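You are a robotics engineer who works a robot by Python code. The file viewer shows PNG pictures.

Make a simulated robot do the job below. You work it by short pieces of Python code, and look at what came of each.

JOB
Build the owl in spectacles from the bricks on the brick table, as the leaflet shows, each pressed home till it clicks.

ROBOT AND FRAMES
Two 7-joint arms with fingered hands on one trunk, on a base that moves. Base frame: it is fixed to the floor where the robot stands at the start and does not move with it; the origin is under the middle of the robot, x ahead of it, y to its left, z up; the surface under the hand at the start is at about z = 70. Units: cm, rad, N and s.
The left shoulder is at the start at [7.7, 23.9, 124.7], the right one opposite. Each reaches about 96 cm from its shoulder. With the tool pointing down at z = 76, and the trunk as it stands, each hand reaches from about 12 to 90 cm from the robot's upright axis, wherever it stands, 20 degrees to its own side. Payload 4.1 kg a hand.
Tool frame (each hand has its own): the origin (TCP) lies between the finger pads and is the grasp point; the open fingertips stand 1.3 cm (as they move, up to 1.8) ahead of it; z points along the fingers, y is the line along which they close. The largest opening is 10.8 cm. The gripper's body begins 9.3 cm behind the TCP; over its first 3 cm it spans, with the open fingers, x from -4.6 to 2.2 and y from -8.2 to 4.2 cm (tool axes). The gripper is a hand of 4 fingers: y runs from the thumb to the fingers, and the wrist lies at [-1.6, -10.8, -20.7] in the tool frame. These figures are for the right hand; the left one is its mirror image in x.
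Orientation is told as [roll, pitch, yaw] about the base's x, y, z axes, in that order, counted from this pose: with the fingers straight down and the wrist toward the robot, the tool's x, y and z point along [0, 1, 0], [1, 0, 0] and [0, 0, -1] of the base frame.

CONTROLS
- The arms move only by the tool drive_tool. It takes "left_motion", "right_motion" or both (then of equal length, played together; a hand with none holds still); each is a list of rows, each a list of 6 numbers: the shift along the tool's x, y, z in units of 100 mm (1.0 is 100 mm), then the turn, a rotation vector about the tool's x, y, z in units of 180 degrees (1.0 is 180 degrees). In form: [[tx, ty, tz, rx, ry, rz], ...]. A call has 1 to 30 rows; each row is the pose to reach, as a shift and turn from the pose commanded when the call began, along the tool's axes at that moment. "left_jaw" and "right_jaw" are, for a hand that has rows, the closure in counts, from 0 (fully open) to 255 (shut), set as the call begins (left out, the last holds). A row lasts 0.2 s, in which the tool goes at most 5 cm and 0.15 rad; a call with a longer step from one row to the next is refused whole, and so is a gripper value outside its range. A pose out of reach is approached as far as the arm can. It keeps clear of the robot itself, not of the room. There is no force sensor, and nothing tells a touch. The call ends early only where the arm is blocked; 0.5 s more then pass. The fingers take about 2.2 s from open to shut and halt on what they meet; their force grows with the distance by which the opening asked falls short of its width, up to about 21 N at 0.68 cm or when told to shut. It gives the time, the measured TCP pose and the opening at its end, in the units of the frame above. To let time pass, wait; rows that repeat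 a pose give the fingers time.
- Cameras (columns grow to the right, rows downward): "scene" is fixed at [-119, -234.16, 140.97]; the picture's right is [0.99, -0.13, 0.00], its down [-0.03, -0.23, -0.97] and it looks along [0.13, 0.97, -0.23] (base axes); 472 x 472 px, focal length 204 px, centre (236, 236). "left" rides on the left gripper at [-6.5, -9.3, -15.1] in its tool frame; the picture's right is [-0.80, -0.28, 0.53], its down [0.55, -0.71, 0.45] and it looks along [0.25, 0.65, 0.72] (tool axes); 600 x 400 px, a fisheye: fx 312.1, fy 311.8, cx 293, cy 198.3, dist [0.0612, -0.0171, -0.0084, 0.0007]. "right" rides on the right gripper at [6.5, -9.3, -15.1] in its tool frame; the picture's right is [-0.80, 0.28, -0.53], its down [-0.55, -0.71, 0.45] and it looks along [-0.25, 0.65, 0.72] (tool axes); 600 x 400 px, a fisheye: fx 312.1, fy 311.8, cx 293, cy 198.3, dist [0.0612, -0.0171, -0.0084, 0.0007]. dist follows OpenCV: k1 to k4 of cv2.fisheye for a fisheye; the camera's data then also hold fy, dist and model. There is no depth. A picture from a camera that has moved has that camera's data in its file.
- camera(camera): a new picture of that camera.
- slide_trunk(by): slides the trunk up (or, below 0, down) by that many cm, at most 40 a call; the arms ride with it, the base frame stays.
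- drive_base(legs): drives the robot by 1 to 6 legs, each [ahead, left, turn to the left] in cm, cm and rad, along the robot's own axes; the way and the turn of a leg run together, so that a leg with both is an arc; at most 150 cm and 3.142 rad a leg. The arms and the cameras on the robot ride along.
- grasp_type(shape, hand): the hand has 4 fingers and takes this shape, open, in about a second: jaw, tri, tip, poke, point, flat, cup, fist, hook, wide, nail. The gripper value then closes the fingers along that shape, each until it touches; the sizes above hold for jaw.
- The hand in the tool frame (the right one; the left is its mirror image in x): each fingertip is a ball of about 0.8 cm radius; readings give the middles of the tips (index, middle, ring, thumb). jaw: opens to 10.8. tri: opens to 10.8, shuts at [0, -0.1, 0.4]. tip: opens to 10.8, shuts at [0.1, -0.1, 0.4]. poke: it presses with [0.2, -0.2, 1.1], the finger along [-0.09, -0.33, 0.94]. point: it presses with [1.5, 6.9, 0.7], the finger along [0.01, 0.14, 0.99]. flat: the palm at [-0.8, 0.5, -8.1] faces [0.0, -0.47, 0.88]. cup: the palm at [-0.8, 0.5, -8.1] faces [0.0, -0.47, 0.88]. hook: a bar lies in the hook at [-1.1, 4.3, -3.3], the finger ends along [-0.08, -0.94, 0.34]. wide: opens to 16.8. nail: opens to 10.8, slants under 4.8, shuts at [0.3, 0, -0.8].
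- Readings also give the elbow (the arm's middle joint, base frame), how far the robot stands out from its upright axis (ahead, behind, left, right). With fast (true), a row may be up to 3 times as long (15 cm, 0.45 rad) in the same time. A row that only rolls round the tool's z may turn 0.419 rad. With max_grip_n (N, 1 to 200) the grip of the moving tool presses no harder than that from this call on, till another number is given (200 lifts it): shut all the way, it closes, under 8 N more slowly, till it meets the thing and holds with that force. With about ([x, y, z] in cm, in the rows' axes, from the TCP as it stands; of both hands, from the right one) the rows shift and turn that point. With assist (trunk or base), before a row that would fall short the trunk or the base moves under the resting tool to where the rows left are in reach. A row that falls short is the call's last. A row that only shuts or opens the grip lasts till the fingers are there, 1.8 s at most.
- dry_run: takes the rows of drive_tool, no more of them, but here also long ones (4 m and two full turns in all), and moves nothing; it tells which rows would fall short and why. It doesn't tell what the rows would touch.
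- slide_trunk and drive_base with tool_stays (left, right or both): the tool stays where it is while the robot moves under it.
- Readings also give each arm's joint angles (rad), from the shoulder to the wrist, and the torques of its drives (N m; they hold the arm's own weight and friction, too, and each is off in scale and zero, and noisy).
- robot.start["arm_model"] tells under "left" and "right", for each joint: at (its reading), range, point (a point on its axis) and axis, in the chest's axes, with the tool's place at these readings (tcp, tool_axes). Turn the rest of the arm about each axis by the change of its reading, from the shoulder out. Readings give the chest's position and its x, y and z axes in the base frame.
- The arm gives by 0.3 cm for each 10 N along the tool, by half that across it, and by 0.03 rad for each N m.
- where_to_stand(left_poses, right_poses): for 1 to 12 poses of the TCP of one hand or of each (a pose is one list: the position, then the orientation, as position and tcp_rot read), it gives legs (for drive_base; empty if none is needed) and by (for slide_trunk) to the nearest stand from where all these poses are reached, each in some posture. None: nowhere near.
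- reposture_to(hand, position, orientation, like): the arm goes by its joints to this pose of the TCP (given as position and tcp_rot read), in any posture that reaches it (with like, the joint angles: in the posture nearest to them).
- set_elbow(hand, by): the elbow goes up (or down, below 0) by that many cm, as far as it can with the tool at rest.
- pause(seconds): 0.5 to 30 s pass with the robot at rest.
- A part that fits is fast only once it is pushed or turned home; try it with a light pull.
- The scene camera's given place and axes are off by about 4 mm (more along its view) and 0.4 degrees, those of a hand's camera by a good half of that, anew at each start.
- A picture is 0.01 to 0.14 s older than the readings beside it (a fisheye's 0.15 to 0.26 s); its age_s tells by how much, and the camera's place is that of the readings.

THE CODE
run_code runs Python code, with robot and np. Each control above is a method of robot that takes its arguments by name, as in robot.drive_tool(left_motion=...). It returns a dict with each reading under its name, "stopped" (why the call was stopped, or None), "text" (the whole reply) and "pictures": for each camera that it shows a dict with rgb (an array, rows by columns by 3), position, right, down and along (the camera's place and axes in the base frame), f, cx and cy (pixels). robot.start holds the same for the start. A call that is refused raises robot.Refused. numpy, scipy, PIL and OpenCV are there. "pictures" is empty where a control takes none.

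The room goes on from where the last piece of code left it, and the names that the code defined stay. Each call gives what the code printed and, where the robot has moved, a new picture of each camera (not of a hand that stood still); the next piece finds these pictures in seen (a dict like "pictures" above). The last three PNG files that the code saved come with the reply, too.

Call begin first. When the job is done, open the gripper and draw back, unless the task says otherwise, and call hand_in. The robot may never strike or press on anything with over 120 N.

Request:
begin()

```text
The code runs in /workdir/runs/start0.
clock: 0.0
left_position: [48.45, 6.07, 93.87]
left_tcp_rot: [0.001, 0.001, 0.001]
left_width: 10.76
left_shape: jaw
left_fingertips: [[-0.87, 6.04, 0.42], [0.97, 6.17, 0.38], [2.85, 6.18, 0.04], [0.68, -6.13, 0.19]]
left_joint angles: [0.319, 0.031, -0.695, 2.274, -0.251, -2.005, 0.654]
left_joint torques: [11.08, -5.01, 1.37, 6.16, -0.85, 0.69, 0.13]
left_elbow: [21.53, 22.43, 88.87]
right_position: [52.56, -42.01, 102.19]
right_tcp_rot: [0.002, 0.003, 0.002]
right_width: 10.79
right_shape: jaw
right_fingertips: [[0.92, 6.17, 0.32], [-1.03, 6.19, 0.37], [-2.77, 6.23, -0.01], [-0.79, -6.12, 0.13]]
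right_joint angles: [0.159, 1.527, -0.291, 2.34, 0.918, -1.089, 0.979]
right_joint torques: [11.24, 13.09, 5.58, 2.8, -1.42, 0.52, 0.17]
right_elbow: [12.36, -61.82, 122.67]
trunk travel left (down, up): [-75.2, 18.8]
robot x, y, heading: [-0.24, -0.25, -0.002]
stands out: [60.6, 28.9, 30.9, 69.5]
chest position: [0.37, -0.22, 124.57]
chest axes: [[1.0, 0.0, -0.0026], [0.0, 1.0, 0.0019], [0.0026, -0.0019, 1.0]]
at 0 s; pictures: scene, right, left
```

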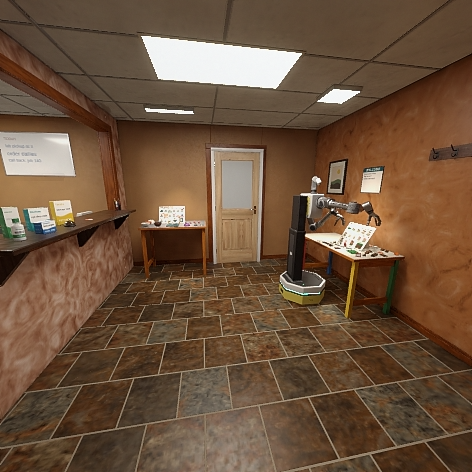

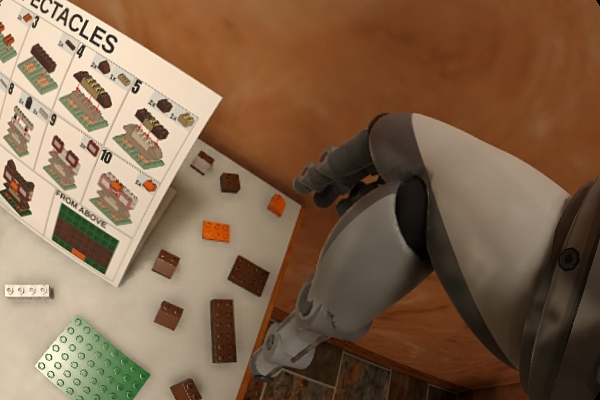

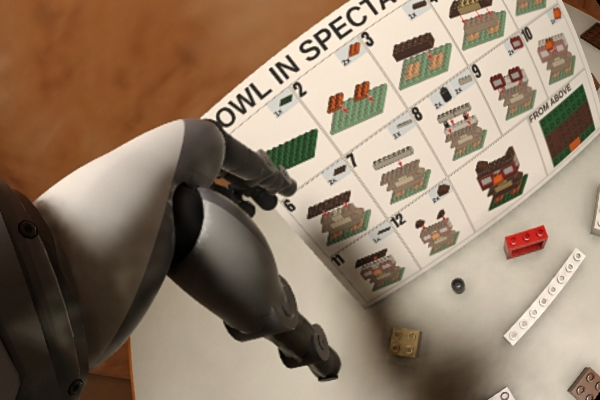

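```python
import numpy as np, cv2, os
from PIL import Image
print(robot.start.keys())
for k,v in robot.start.items():
    if k not in('pictures','text'): print(k, v)
for c,p in robot.start['pictures'].items():
    print(c,{k:(v if k!='rgb' else v.shape) for k,v in p.items()})
p=robot.start['pictures']
Image.fromarray(p['scene']['rgb'][170:330,260:420]).resize((960,960),Image.LANCZOS).save('a.png')
Image.fromarray(p['left']['rgb']).resize((1500,1000),Image.LANCZOS).save('b.png')
Image.fromarray(p['right']['rgb']).resize((1500,1000),Image.LANCZOS).save('c.png')
print([m for m in dir(robot) if not m.startswith('_')])
```

```text
dict_keys(['stopped', 'text', 'clock', 'left_position', 'left_tcp_rot', 'left_width', 'left_shape', 'left_fingertips', 'left_joint angles', 'left_joint torques', 'left_elbow', 'right_position', 'right_tcp_rot', 'right_width', 'right_shape', 'right_fingertips', 'right_joint angles', 'right_joint torques', 'right_elbow', 'trunk travel left (down, up)', 'robot x, y, heading', 'stands out', 'chest position', 'chest axes', 'pictures', 'arm_model'])
stopped None
clock 0.0
left_position [48.45, 6.07, 93.87]
left_tcp_rot [0.001, 0.001, 0.001]
left_width 10.76
left_shape jaw
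left_fingertips [[-0.87, 6.04, 0.42], [0.97, 6.17, 0.38], [2.85, 6.18, 0.04], [0.68, -6.13, 0.19]]
left_joint angles [0.319, 0.031, -0.695, 2.274, -0.251, -2.005, 0.654]
left_joint torques [11.08, -5.01, 1.37, 6.16, -0.85, 0.69, 0.13]
left_elbow [21.53, 22.43, 88.87]
right_position [52.56, -42.01, 102.19]
right_tcp_rot [0.002, 0.003, 0.002]
right_width 10.79
right_shape jaw
right_fingertips [[0.92, 6.17, 0.32], [-1.03, 6.19, 0.37], [-2.77, 6.23, -0.01], [-0.79, -6.12, 0.13]]
right_joint angles [0.159, 1.527, -0.291, 2.34, 0.918, -1.089, 0.979]
right_joint torques [11.24, 13.09, 5.58, 2.8, -1.42, 0.52, 0.17]
right_elbow [12.36, -61.82, 122.67]
trunk travel left (down, up) [-75.2, 18.8]
robot x, y, heading [-0.24, -0.25, -0.002]
stands out [60.6, 28.9, 30.9, 69.5]
chest position [0.37, -0.22, 124.57]
chest axes [[1.0, 0.0, -0.0026], [0.0, 1.0, 0.0019], [0.0026, -0.0019, 1.0]]
arm_model {'left': {'at': [0.3187, 0.03176, -0.69534, 2.27399, -0.2508, -2.00556, 0.6545], 'range': [[-1.15192, 2.96706], [-0.40143, 2.56563], [-2.56563, 2.56563], [0.03491, 2.51327], [-2.86234, 2.86234], [-2.00713, 2.00713], [-3.00197, 3.00197]], 'point': [[6.67, 16.8, 0.02], [7.36, 24.13, 0.11], [10.85, 24.31, -10.83], [21.15, 22.49, -35.71], [26.62, 15.27, -29.43], [36.92, 8.09, -9.72], [40.25, 8.08, -14.1]], 'axis': [[0.0008, -0.9559, -0.2937], [0.9489, -0.092, 0.302], [-0.3046, -0.0156, 0.9524], [-0.6716, -0.7055, -0.2263], [-0.3183, 0.5505, -0.7718], [-0.4845, -0.7942, -0.3667], [-0.605, 0.0015, 0.7962]], 'slides': [False, False, False, False, False, False, False], 'tcp': [47.83, 6.43, -30.37], 'tool_axes': [[-0.0002, 1.0, -0.002], [1.0, 0.0002, 0.004], [0.004, -0.002, -1.0]]}, 'right': {'at': [0.15813, 1.52786, -0.29095, 2.34066, 0.91839, -1.08891, 0.97913], 'range': [[-1.15192, 2.96706], [-0.40143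, 2.56563], [-2.56563, 2.56563], [0.03491, 2.51327], [-2.86234, 2.86234], [-2.00713, 2.00713], [-3.00197, 3.00197]], 'point': [[6.67, -16.33, 0.08], [7.02, -23.68, 0.12], [7.63, -35.14, -0.3], [12.17, -61.71, -1.72], [21.57, -56.07, -2.87], [40.99, -43.16, -1.22], [44.32, -43.18, -5.59]], 'axis': [[-0.0008, -0.9548, 0.2973], [-0.9871, -0.0468, -0.1529], [0.053, -0.9979, -0.0369], [0.1386, -0.0292, 0.9899], [0.6732, 0.7359, -0.0725], [0.6614, -0.5553, 0.5042], [0.6051, -0.0022, -0.7961]], 'slides': [False, False, False, False, False, False, False], 'tcp': [51.9, -41.61, -21.87], 'tool_axes': [[-0.001, 1.0, -0.0035], [1.0, 0.001, 0.0042], [0.0042, -0.0035, -1.0]]}}
scene {'position': array([-119.  , -234.16,  140.97]), 'right': array([ 0.9913, -0.1316,  0.    ]), 'down': array([-0.03  , -0.2259, -0.9737]), 'along': array([ 0.1282,  0.9652, -0.2279]), 'f': 204.0, 'cx': 236.0, 'cy': 236.0, 'age_s': 0.091, 'rgb': (472, 472, 3)}
right {'position': array([ 43.14, -35.57, 117.43]), 'right': array([ 0.2842, -0.7975,  0.5322]), 'down': array([-0.7047, -0.5501, -0.448 ]), 'along': array([ 0.6501, -0.2478, -0.7184]), 'f': 312.1, 'cx': 293.0, 'cy': 198.3, 'fy': 311.8, 'dist': array([ 0.0612, -0.0171, -0.0084,  0.0007]), 'model': 'fisheye', 'age_s': 0.183, 'rgb': (400, 600, 3)}
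left {'position': array([ 39.08,  -0.42, 109.15]), 'right': array([-0.2825, -0.7961, -0.5352]), 'down': array([-0.7066,  0.5501, -0.4451]), 'along': array([ 0.6488,  0.2523, -0.7179]), 'f': 312.1, 'cx': 293.0, 'cy': 198.3, 'fy': 311.8, 'dist': array([ 0.0612, -0.0171, -0.0084,  0.0007]), 'model': 'fisheye', 'age_s': 0.201, 'rgb': (400, 600, 3)}
['Refused', 'start']
at 0 s; pictures: a.png, b.png, c.png
```

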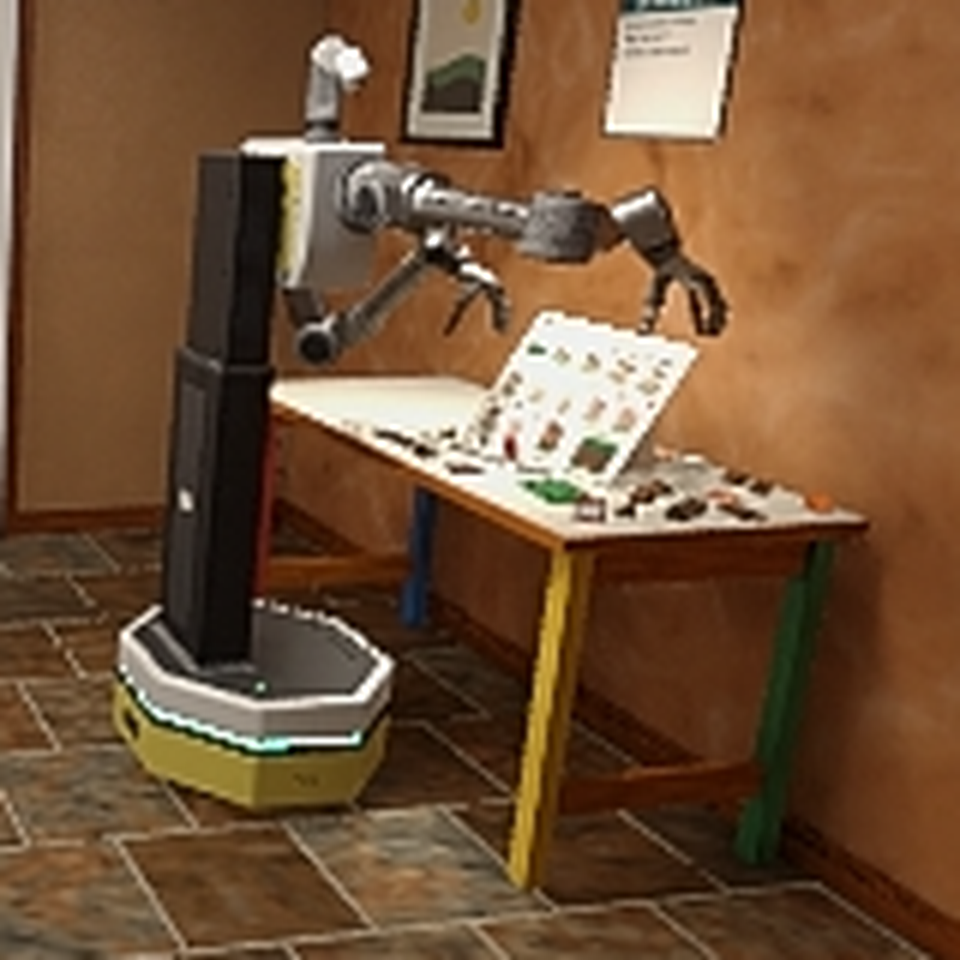

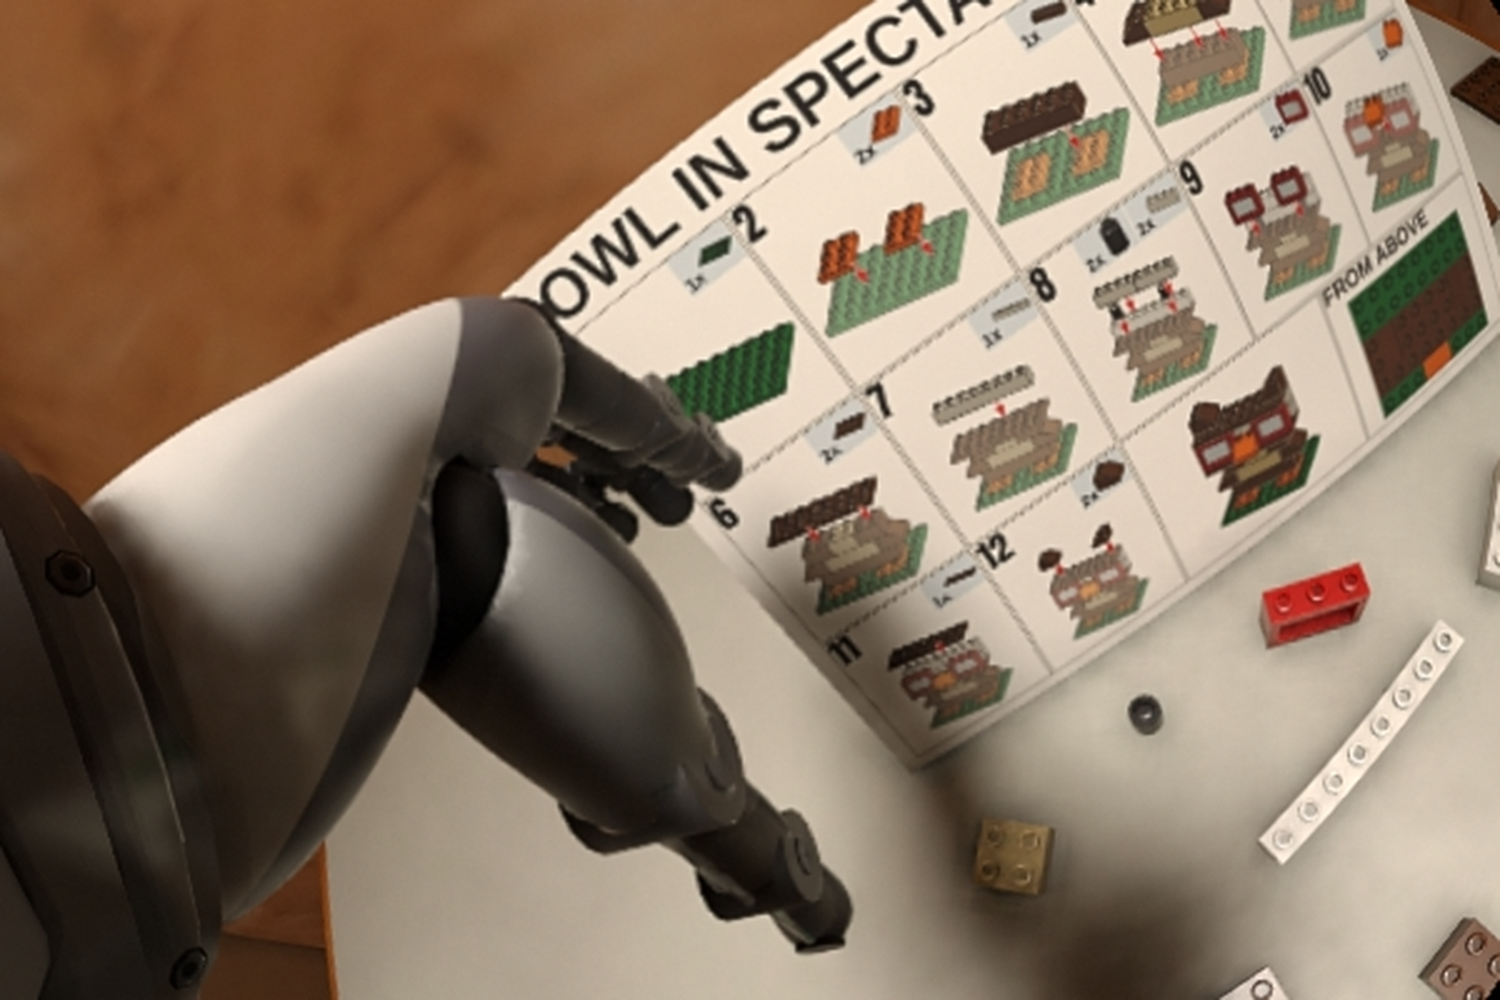

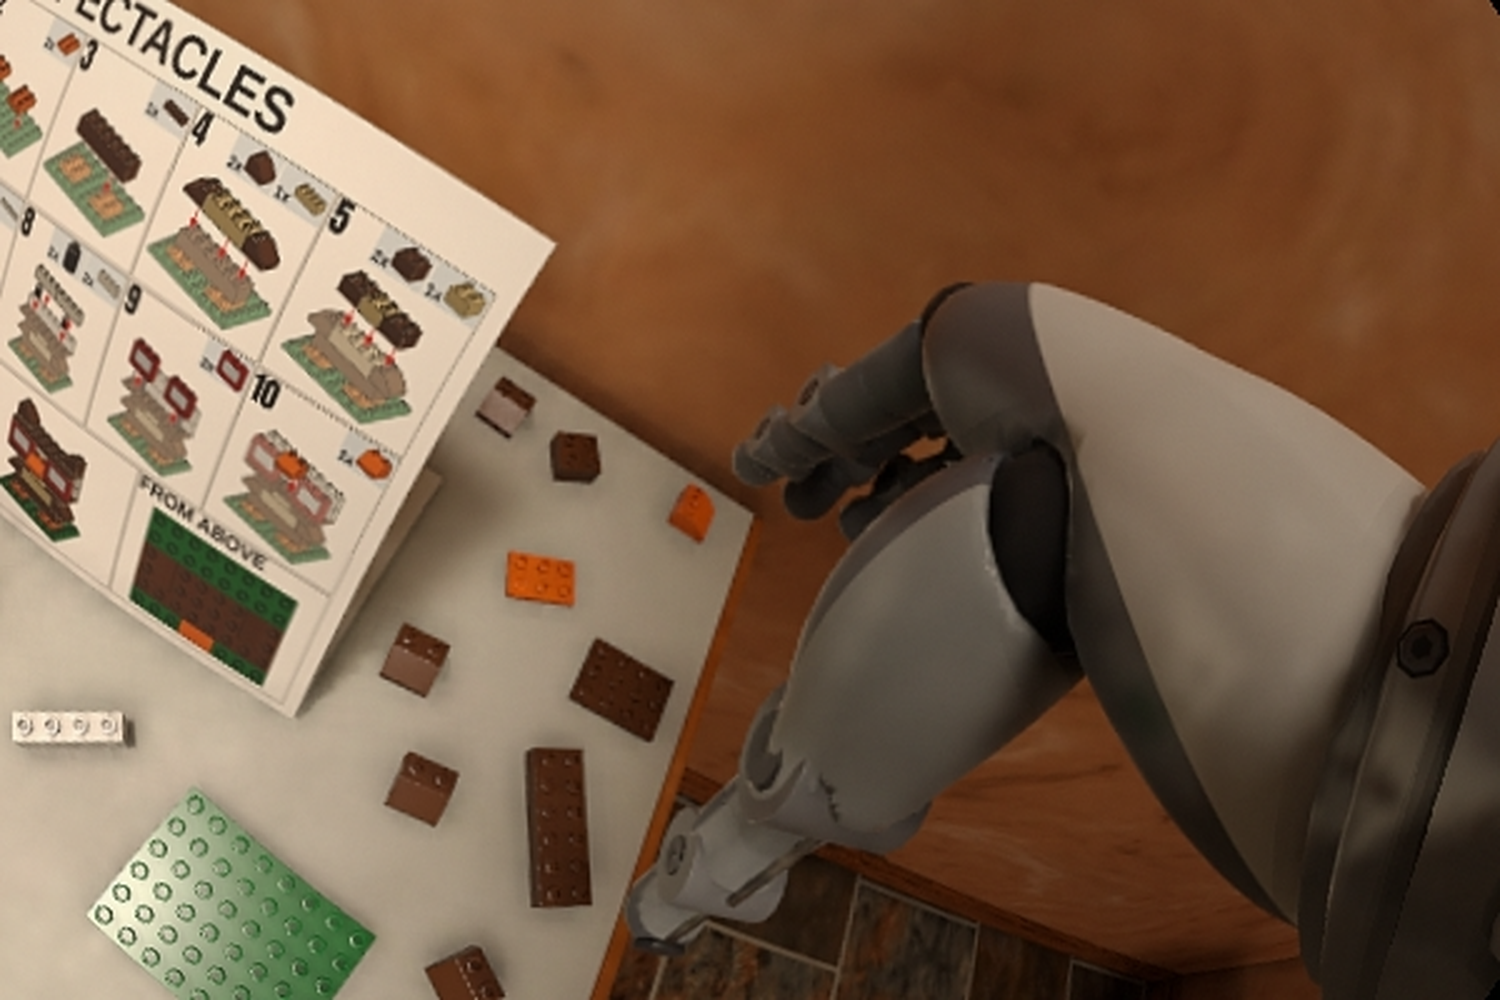

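```python
import time
lib = r'''
import numpy as np, cv2, time
from PIL import Image, ImageDraw
from scipy.spatial.transform import Rotation as Rot
R0=np.array([[0,1,0],[1,0,0],[0,0,-1.]]).T
def rpy2R(rpy): return Rot.from_euler('xyz',rpy).as_matrix()@R0
def R2rpy(R): return Rot.from_matrix(R@R0.T).as_euler('xyz')
def Rz(a): return Rot.from_rotvec([0,0,a]).as_matrix()
def Ry(a): return Rot.from_rotvec([0,a,0]).as_matrix()
def Rx(a): return Rot.from_rotvec([a,0,0]).as_matrix()
def unit(v):
    v=np.array(v,float); return v/np.linalg.norm(v)
def camR(p): return np.array([p['right'],p['down'],p['along']]).T
def proj(p,X):
    X=np.asarray(X,float); sh=X.shape[:-1]
    c=(X.reshape(-1,3)-p['position'])@camR(p)
    if p.get('model')=='fisheye':
        r=np.hypot(c[:,0],c[:,1]); th=np.arctan2(r,c[:,2]); k=p['dist']
        td=th*(1+k[0]*th**2+k[1]*th**4+k[2]*th**6+k[3]*th**8)
        td=np.where(th>1.35,10,td)
        s=td/np.maximum(r,1e-9)
        uv=np.stack([p['f']*c[:,0]*s+p['cx'],p['fy']*c[:,1]*s+p['cy']],-1)
    else:
        uv=np.stack([p['f']*c[:,0]/c[:,2]+p['cx'],p['f']*c[:,1]/c[:,2]+p['cy']],-1)
    return uv.reshape(sh+(2,))
def ray(p,uv):
    uv=np.asarray(uv,float); sh=uv.shape[:-1]; uv=uv.reshape(-1,2)
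    x=(uv[:,0]-p['cx'])/p['f']; y=(uv[:,1]-p['cy'])/p.get('fy',p['f'])
    if p.get('model')=='fisheye':
        td=np.hypot(x,y); th=td.copy(); k=p['dist']
        for i in range(10):
            f=th*(1+k[0]*th**2+k[1]*th**4+k[2]*th**6+k[3]*th**8)-td
            th-=f/(1+3*k[0]*th**2+5*k[1]*th**4+7*k[2]*th**6+9*k[3]*th**8)
        s=np.sin(th)/np.maximum(td,1e-9)
        c=np.stack([x*s,y*s,np.cos(th)],-1)
    else:
        c=np.stack([x,y,np.ones_like(x)],-1); c/=np.linalg.norm(c,axis=1)[:,None]
    return (c@camR(p).T).reshape(sh+(3,))
def hit(p,uv,z):
    d=ray(p,uv); t=(z-p['position'][2])/d[...,2]
    return p['position']+d*t[...,None]
def triang(obs):
    A=np.zeros((3,3));b=np.zeros(3)
    for p,uv in obs:
        d=ray(p,uv);M=np.eye(3)-np.outer(d,d);A+=M;b+=M@p['position']
    X=np.linalg.solve(A,b)
    return X,[np.round(proj(p,X)-uv,1) for p,uv in obs]
def sample(p,X,interp=cv2.INTER_CUBIC):
    uv=proj(p,X).astype(np.float32)
    return cv2.remap(p['rgb'],uv[...,0],uv[...,1],interp,borderMode=cv2.BORDER_CONSTANT)
def ortho(p,x0,x1,y0,y1,z,s=20,grid=5,gain=1.0):
    # picture up = +x, picture left = +y
    xs=x1-(np.arange(int((x1-x0)*s))+.5)/s; ys=y1-(np.arange(int((y1-y0)*s))+.5)/s
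    X,Y=np.meshgrid(xs,ys,indexing='ij')
    im=sample(p,np.stack([X,Y,np.full_like(X,z)],-1))
    if gain!=1: im=(255*(im/255.)**(1/gain)).astype(np.uint8)
    im=np.ascontiguousarray(im)
    if grid:
        for x in np.arange(np.ceil(x0/grid)*grid,x1,grid):
            r=int((x1-x)*s); cv2.putText(im,'%g'%x,(2,r-2),0,0.45,(0,255,255),1)
            for y in np.arange(np.ceil(y0/grid)*grid,y1,grid):
                c=int((y1-y)*s); cv2.drawMarker(im,(c,r),(0,200,255),cv2.MARKER_CROSS,7,1)
        for y in np.arange(np.ceil(y0/grid)*grid,y1,grid):
            c=int((y1-y)*s); cv2.putText(im,'%g'%y,(c+2,12),0,0.45,(0,255,255),1)
    return im
def view(p,target,half=5,n=800,up=(0,0,1),gain=1.0):
    # virtual pinhole looking at target
    target=np.array(target,float); a=unit(target-p['position']); r=unit(np.cross(a,up)); d=np.cross(a,r)
    t=(np.arange(n)+.5-n/2)/(n/2)*half
    X=target+t[None,:,None]*r+t[:,None,None]*d
    im=sample(p,X)
    if gain!=1: im=(255*(im/255.)**(1/gain)).astype(np.uint8)
    D=np.linalg.norm(target-p['position'])
    return dict(rgb=np.ascontiguousarray(im),position=p['position'],right=r,down=d,along=a,f=D*n/2/half,cx=n/2-.5,cy=n/2-.5)
def save(im,name): Image.fromarray(im).save(name)
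def up(im,k): return cv2.resize(im,None,fx=k,fy=k,interpolation=cv2.INTER_CUBIC)
'''
open('lib.py','w').write(lib); exec(lib)
P0=robot.start['pictures']
save(ortho(P0['right'],20,90,-75,10,71,s=14),'a.png')
save(ortho(P0['left'],20,90,-40,45,71,s=14),'b.png')
```

```text
at 0 s; pictures: a.png, b.png
```

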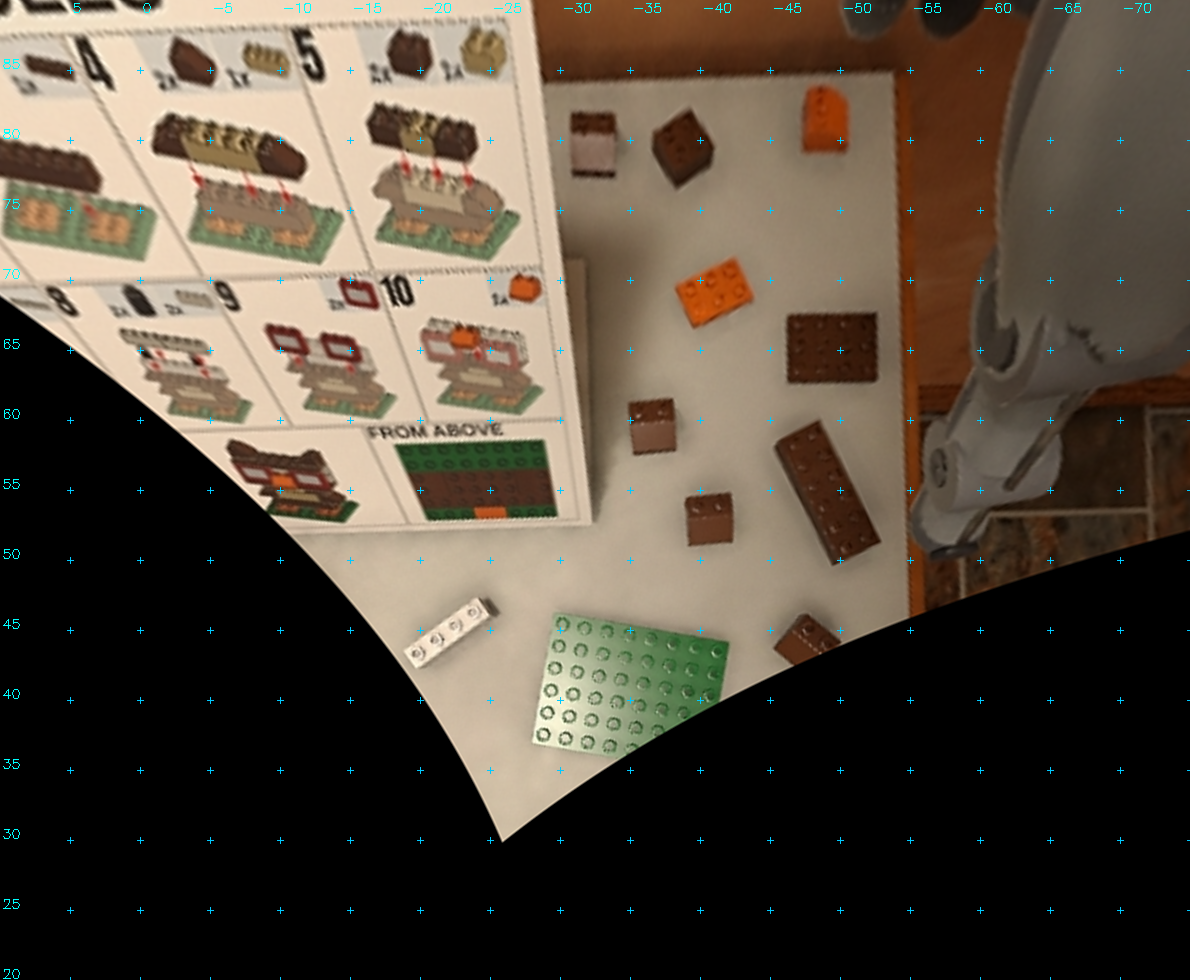

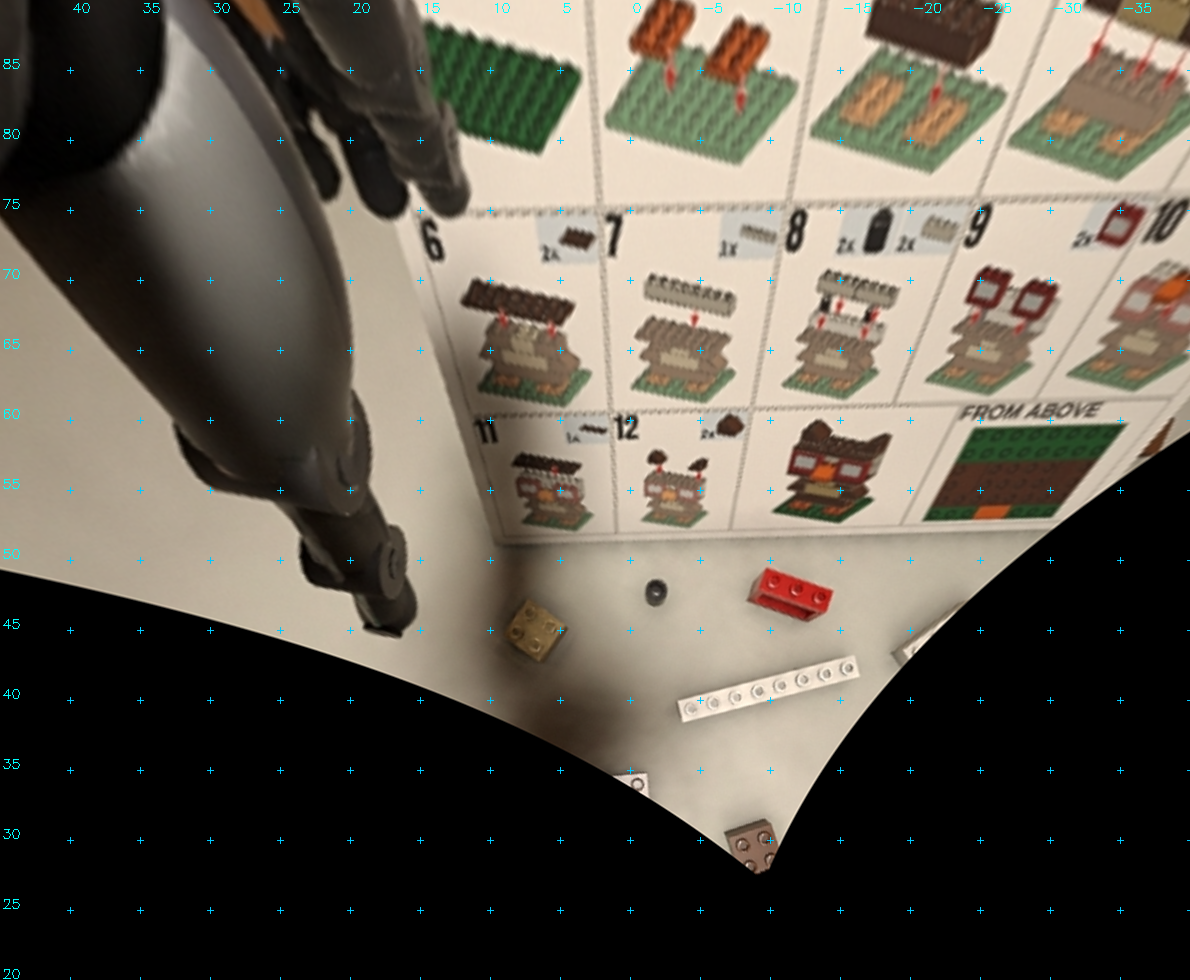

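```python
lib2 = r'''
ST={'last':None,'cmd':{}}
LOG=[]
def meas(h,r=None):
    r=r or ST['last']; return np.array(r[h+'_position'],float), rpy2R(r[h+'_tcp_rot'])
def resync(h=None):
    for k in ([h] if h else ['left','right']): ST['cmd'][k]=meas(k)
def upd(r):
    ST['last']=r; LOG.append({k:v for k,v in r.items() if k not in('pictures',)}); return r
def rows_for(h,poses):
    p0,Ra=ST['cmd'][h]
    return [list(map(float,np.r_[Ra.T@(p-p0)/10, Rot.from_matrix(Ra.T@R).as_rotvec()/np.pi])) for p,R in poses]
def interp(a,b,step=3.0,rstep=0.12,n=None):
    (p0,Ra),(p1,Rb)=a,b
    rv=Rot.from_matrix(Ra.T@Rb).as_rotvec()
    if n is None: n=max(1,int(np.ceil(max(np.linalg.norm(p1-p0)/step,np.linalg.norm(rv)/rstep)-1e-9)))
    return [(p0+(p1-p0)*t,Ra@Rot.from_rotvec(rv*t).as_matrix()) for t in np.arange(1,n+1)/n]
def play(h,poses,jaw=None,quiet=False,**kw):
    r=None
    for i in range(0,len(poses),30):
        ch=poses[i:i+30]; a={h+'_motion':rows_for(h,ch)}
        if jaw is not None: a[h+'_jaw']=int(jaw)
        r=upd(robot.drive_tool(**a,**kw))
        if r['stopped']:
            print('STOPPED',r['stopped']); print(r['text'][:600]); resync(h); break
        ST['cmd'][h]=(ch[-1][0].copy(),ch[-1][1].copy())
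        e=np.linalg.norm(meas(h)[0]-ch[-1][0])
        if e>1.5: print('LARGE ERR',e,r['text'][:600]); break
    if not quiet: show(h)
    return r
def show(h):
    r=ST['last']; p,R=meas(h); pc,Rc=ST['cmd'][h]
    print(h,'t=%.0f'%r['clock'],'p',p,'rpy',r[h+'_tcp_rot'],'err',np.round(p-pc,2),np.round(Rot.from_matrix(R@Rc.T).as_rotvec(),3),'w',r[h+'_width'])
def move(h,p=None,R=None,jaw=None,step=3.0,rstep=0.12,hold=0,quiet=False,**kw):
    p0,Ra=ST['cmd'][h]
    p=p0 if p is None else np.array(p,float)
    R=Ra if R is None else (rpy2R(R) if np.ndim(R)==1 else R)
    poses=interp((p0,Ra),(p,R),step,rstep); poses+= [poses[-1]]*hold
    return play(h,poses,jaw,quiet,**kw)
def rel(h,d,**kw): return move(h,ST['cmd'][h][0]+np.array(d,float),**kw)
def dry(h,poses):
    r=robot.dry_run(**{h+'_motion':rows_for(h,[(np.array(p,float),rpy2R(R) if np.ndim(R)==1 else R) for p,R in poses])}); return r['text']
PICS=[]
def pic(h):
    r=robot.camera(camera=h); p=r['pictures'][h]
    if h!='scene':
        rr=r if (h+'_position') in r else ST['last']
        p['tcp']=meas(h,rr); p['tips']=np.array(rr[h+'_fingertips']); p['hand']=h
    PICS.append(p); p['id']=len(PICS)-1
    return p
'''
open('lib2.py','w').write(lib2); exec(lib2)
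ST['last']=robot.start; resync()
print(dry('right',[([32,-36,102],[0,0.4,0])]))
print(dry('left',[([32,10,102],[0,0.4,0])]))
```

```text
right hand would fall short: row 1 (row 1: joint 2, 4 at its end (1 is at the shoulder); short by 6.6 cm and 0.14 rad; another posture of the arm reaches the last pose; with assist the robot looks for a place from which the rows are in reach)
right fingertips at the last pose, as now bent (base frame): [[37.2, -35.0, 99.4], [37.3, -36.9, 99.3], [37.5, -38.7, 99.7], [26.1, -36.6, 104.3]]
left hand would fall short: row 1 (row 1: the arm would meet the robot's body; short by 17.9 cm and 0.384 rad; another posture of the arm reaches the last pose; with assist the robot looks for a place from which the rows are in reach)
left fingertips at the last pose, as now bent (base frame): [[37.2, 9.2, 99.4], [37.3, 11.1, 99.3], [37.5, 12.9, 99.7], [26.1, 10.8, 104.3]]
at 0 s; pictures: scene
```

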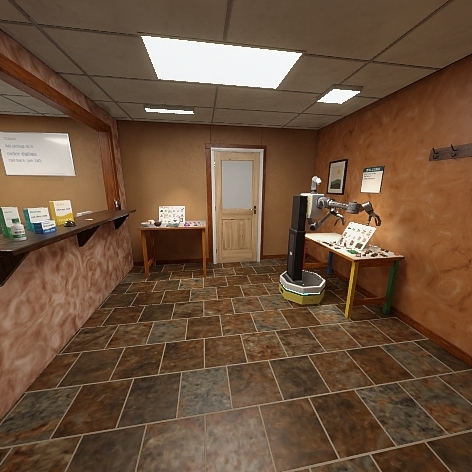

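```python
lib3=r'''
AM=robot.start['arm_model']
def fk(h,q,r=None,full=False):
    r=r or ST['last']; m=AM[h]; R=np.eye(3); t=np.zeros(3); pts=[]; axs=[]
    for i in range(7):
        a=unit(m['axis'][i]); c=np.array(m['point'][i])
        pts.append(R@c+t); axs.append(R@a)
        Ri=Rot.from_rotvec(a*(q[i]-m['at'][i])).as_matrix()
        t=R@(c-Ri@c)+t; R=R@Ri
    p=R@np.array(m['tcp'])+t; Rt=R@np.array(m['tool_axes']).T
    C=np.array(r['chest axes']).T; c0=np.array(r['chest position'])
    if full: return C@p+c0,C@Rt,np.array(pts)@C.T+c0,np.array(axs)@C.T
    return C@p+c0,C@Rt
def jac(h,q,r=None):
    p,R,pts,axs=fk(h,q,r,True)
    return np.vstack([np.cross(axs,p-pts).T,axs.T])
def ik(h,p,R,q0,r=None,w=0.02):
    from scipy.optimize import least_squares
    rg=np.array(AM[h]['range']); lo=rg[:,0]+0.05; hi=rg[:,1]-0.05
    def f(q):
        a,B=fk(h,q,r); return np.r_[a-p,30*Rot.from_matrix(B@R.T).as_rotvec(),w*(q-q0)]
    s=least_squares(f,np.clip(q0,lo+1e-3,hi-1e-3),bounds=(lo,hi)); return s.x,np.linalg.norm(s.fun[:6])
def Q(h): return np.array(ST['last'][h+'_joint angles'])
def trunk(by,**kw):
    r=upd(robot.slide_trunk(by=by,**kw)); resync(); print(r['stopped'],r['trunk travel left (down, up)'],r['left_position'],r['right_position']); return r
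def base(legs,**kw):
    r=upd(robot.drive_base(legs=legs,**kw)); resync(); print(r['stopped'],r['robot x, y, heading'],r['left_position'],r['right_position']); return r
def repost(h,p,R,like=None):
    rp=R if np.ndim(R)==1 else R2rpy(R)
    kw={} if like is None else {'like':[float(x) for x in like]}
    r=upd(robot.reposture_to(hand=h,position=[float(x) for x in p],orientation=[float(x) for x in rp],**kw)); 
    resync(h); print(r['stopped'],Q(h),r[h+'_elbow']); show(h); return r
def shape(h,s):
    r=upd(robot.grasp_type(shape=s,hand=h)); return r
'''
open('lib3.py','w').write(lib3); exec(lib3)
print(fk('right',Q('right')))
r=trunk(15)
print(r['text'])
save(up(robot.start['pictures']['scene']['rgb'][190:280,125:225],9),'a.png')
```

```text
(array([ 52.25501807, -41.78634767, 102.50581387]), array([[-8.30128286e-04,  1.00000909e+00,  2.55701270e-03],
       [ 1.00000731e+00,  8.13674373e-04, -1.24735452e-03],
       [-1.24526202e-03,  2.55948295e-03, -1.00001608e+00]]))
None [-90.2, 3.8] [48.39, 5.93, 108.87] [52.57, -41.95, 117.19]
clock: 2.4
left_position: [48.39, 5.93, 108.87]
left_tcp_rot: [0.003, 0.002, 0.001]
left_width: 10.76
left_shape: jaw
left_fingertips: [[-0.87, 6.04, 0.42], [0.97, 6.17, 0.38], [2.85, 6.18, 0.04], [0.68, -6.13, 0.19]]
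left_joint angles: [0.319, 0.031, -0.695, 2.272, -0.251, -2.007, 0.653]
left_joint torques: [11.59, -5.2, 1.55, 6.41, -0.9, 0.61, 0.09]
left_elbow: [21.52, 22.51, 103.9]
right_position: [52.57, -41.95, 117.19]
right_tcp_rot: [0.003, 0.004, 0.002]
right_width: 10.79
right_shape: jaw
right_fingertips: [[0.92, 6.17, 0.32], [-1.03, 6.19, 0.37], [-2.77, 6.23, -0.01], [-0.79, -6.12, 0.13]]
right_joint angles: [0.161, 1.525, -0.293, 2.34, 0.918, -1.091, 0.979]
right_joint torques: [11.5, 13.5, 5.83, 3.13, -1.33, 0.49, 0.19]
right_elbow: [12.33, -61.78, 137.61]
trunk travel left (down, up): [-90.2, 3.8]
robot x, y, heading: [-0.24, -0.25, -0.002]
stands out: [60.7, 28.9, 30.8, 69.5]
chest position: [0.33, -0.24, 139.54]
chest axes: [[1.0, 0.0, -0.0028], [0.0, 1.0, 0.002], [0.0028, -0.002, 1.0]]
at 2 s; pictures: scene, right, left, a.png
```

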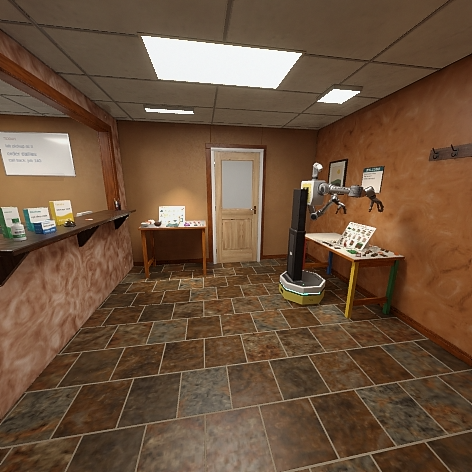

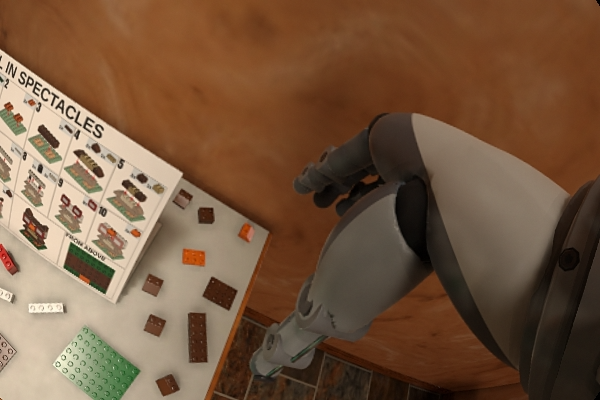

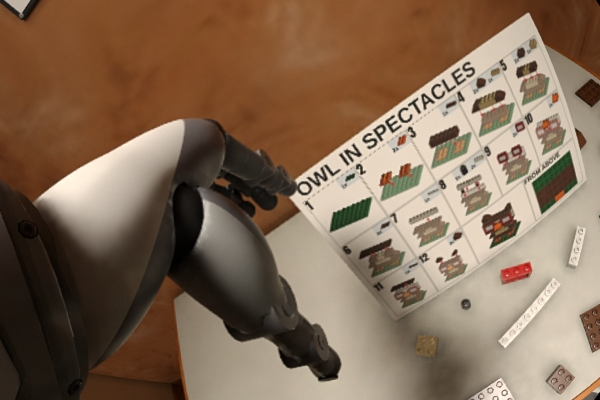

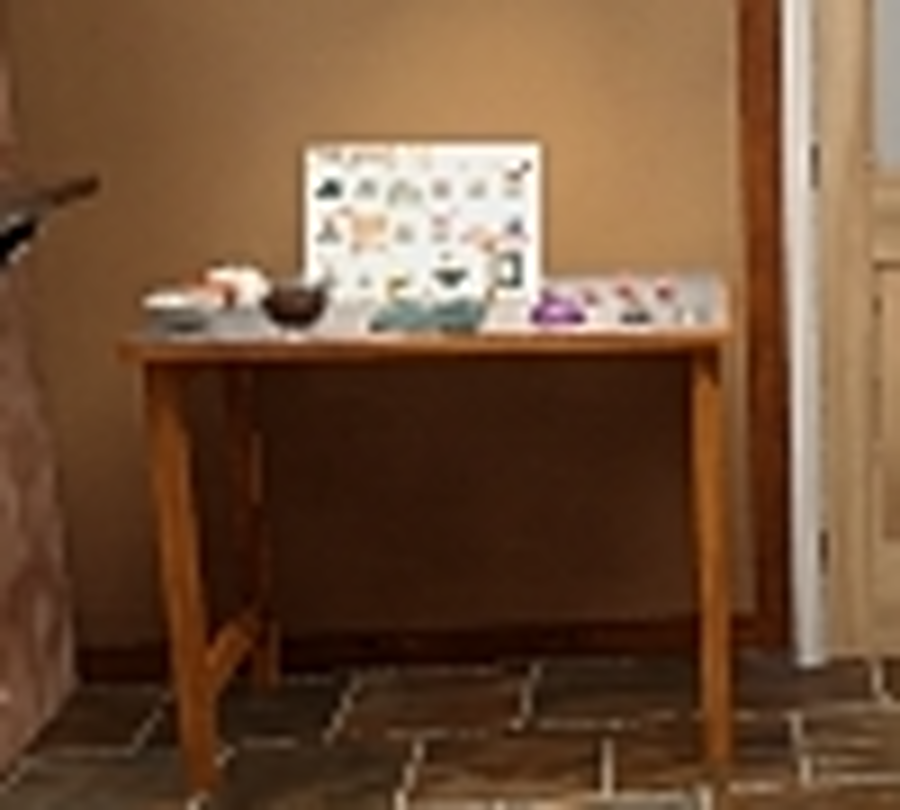

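```python
r=base([[-18,0,0]])
a=pic('right'); b=pic('left')
save(ortho(a,10,90,-70,20,71,s=13),'a.png')
save(ortho(b,10,90,-45,45,71,s=13),'b.png')
```

```text
None [-17.86, -0.34, 0.003] [30.64, 6.01, 109.07] [34.68, -41.99, 117.35]
at 4 s; pictures: scene, right, left, a.png, b.png
```

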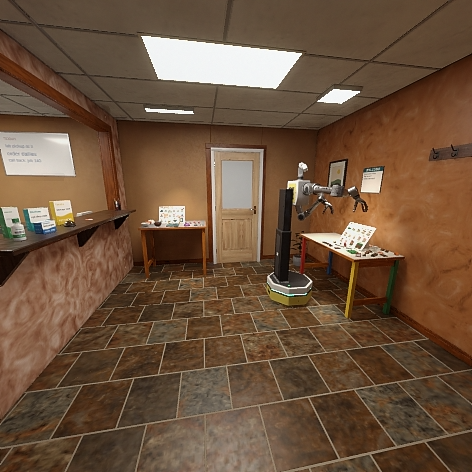

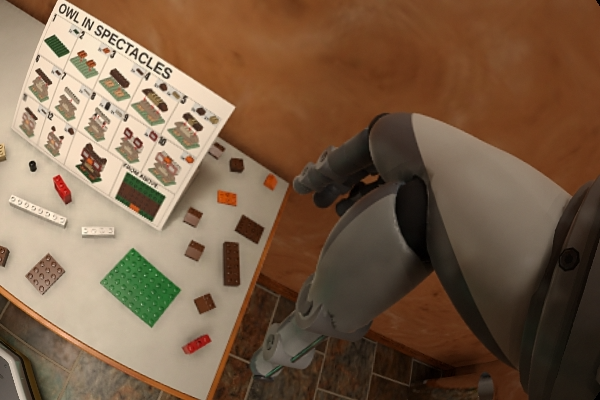

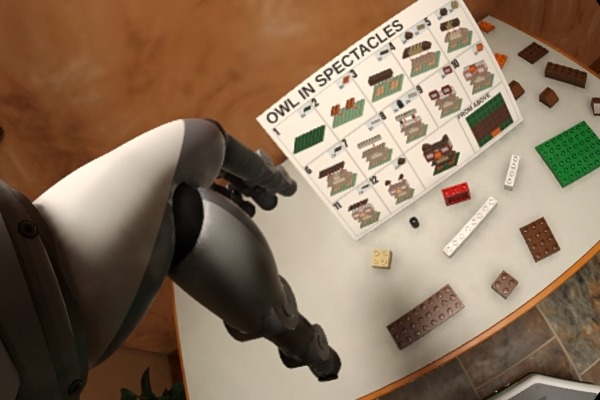

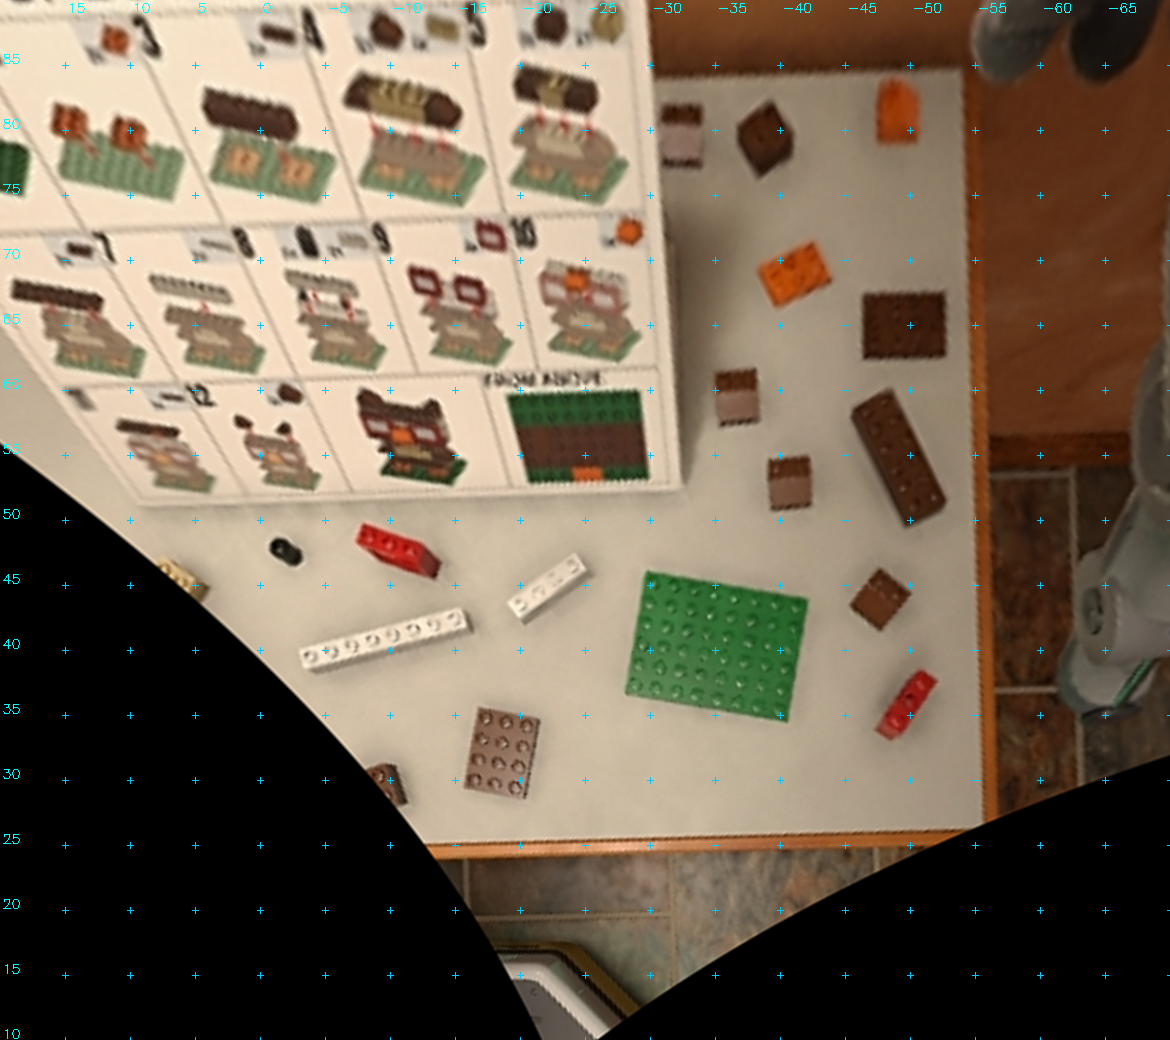

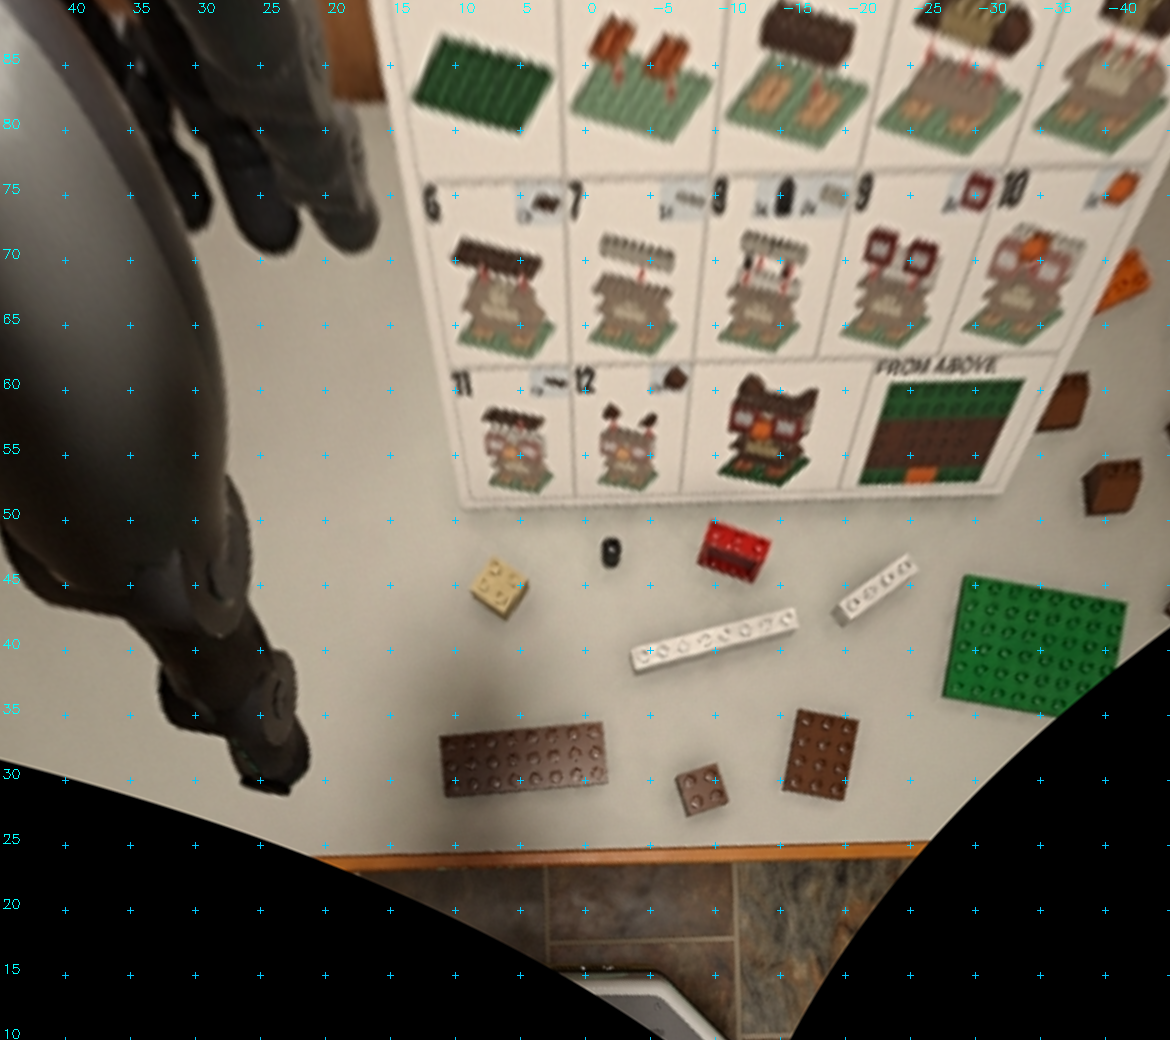

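```python
TL,e=triang([(a,(58,0)),(b,(256,119))]);print(TL,e)
BL,e=triang([(a,(10,128)),(b,(358,240)),(P0['left'],(367,308))]);print(BL,e)
BR,e=triang([(a,(162,230)),(b,(523,120)),(P0['right'],(118.5,286.5))]);print(BR,e)
TR,e=triang([(a,(235.5,107)),(P0['right'],(222,97.5))]);print(TR,e)
```

```text
[65.76669523  9.93369152 96.31917147] [array([ 0.2, -0.9]), array([0.9, 0.5])]
[50.68452072  8.97538709 71.37489401] [array([-0. ,  0.2]), array([-1.3, -0.4]), array([1.7, 0.5])]
[ 52.86588999 -32.62041361  70.01868841] [array([-1.2,  1. ]), array([-1.4, -1.3]), array([0.8, 1. ])]
[ 66.54251815 -31.95689894  97.61950006] [array([-0.1, -0.2]), array([0.1, 0.4])]
at 4 s; pictures: none, as the robot has not moved
```

```python
print(dry('left',[([30,35,105],[0,0,0])]))
print(dry('right',[([62,-30,114],[0,0.3,0.0])]))
move('left',[30,35,105],[0,0,0],step=4)
move('right',[62,-30,114],[0,0.3,0.0],step=4)
a=pic('right'); print(a['position'])
save(ortho(a,40,90,-60,30,71,s=13),'a.png')
```

```text
every row is in reach
left fingertips at the last pose, as now bent (base frame): [[36.0, 34.3, 104.6], [36.1, 36.2, 104.6], [36.1, 38.0, 105.0], [23.8, 35.9, 104.8]]
every row is in reach
right fingertips at the last pose, as now bent (base frame): [[67.7, -29.0, 111.8], [67.8, -30.9, 111.8], [67.9, -32.7, 112.2], [56.1, -30.6, 115.6]]
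left t=7 p [ 30.03  35.06 104.93] rpy [0.003, 0.001, 0.001] err [ 0.03  0.06 -0.07] [0.003 0.001 0.001] w 10.76
right t=9 p [ 62.19 -29.74 114.11] rpy [0.0, 0.303, -0.002] err [0.19 0.26 0.11] [ 0.     0.003 -0.002] w 10.79
[ 57.75 -23.3  131.43]
at 9 s; pictures: scene, right, left, a.png
```

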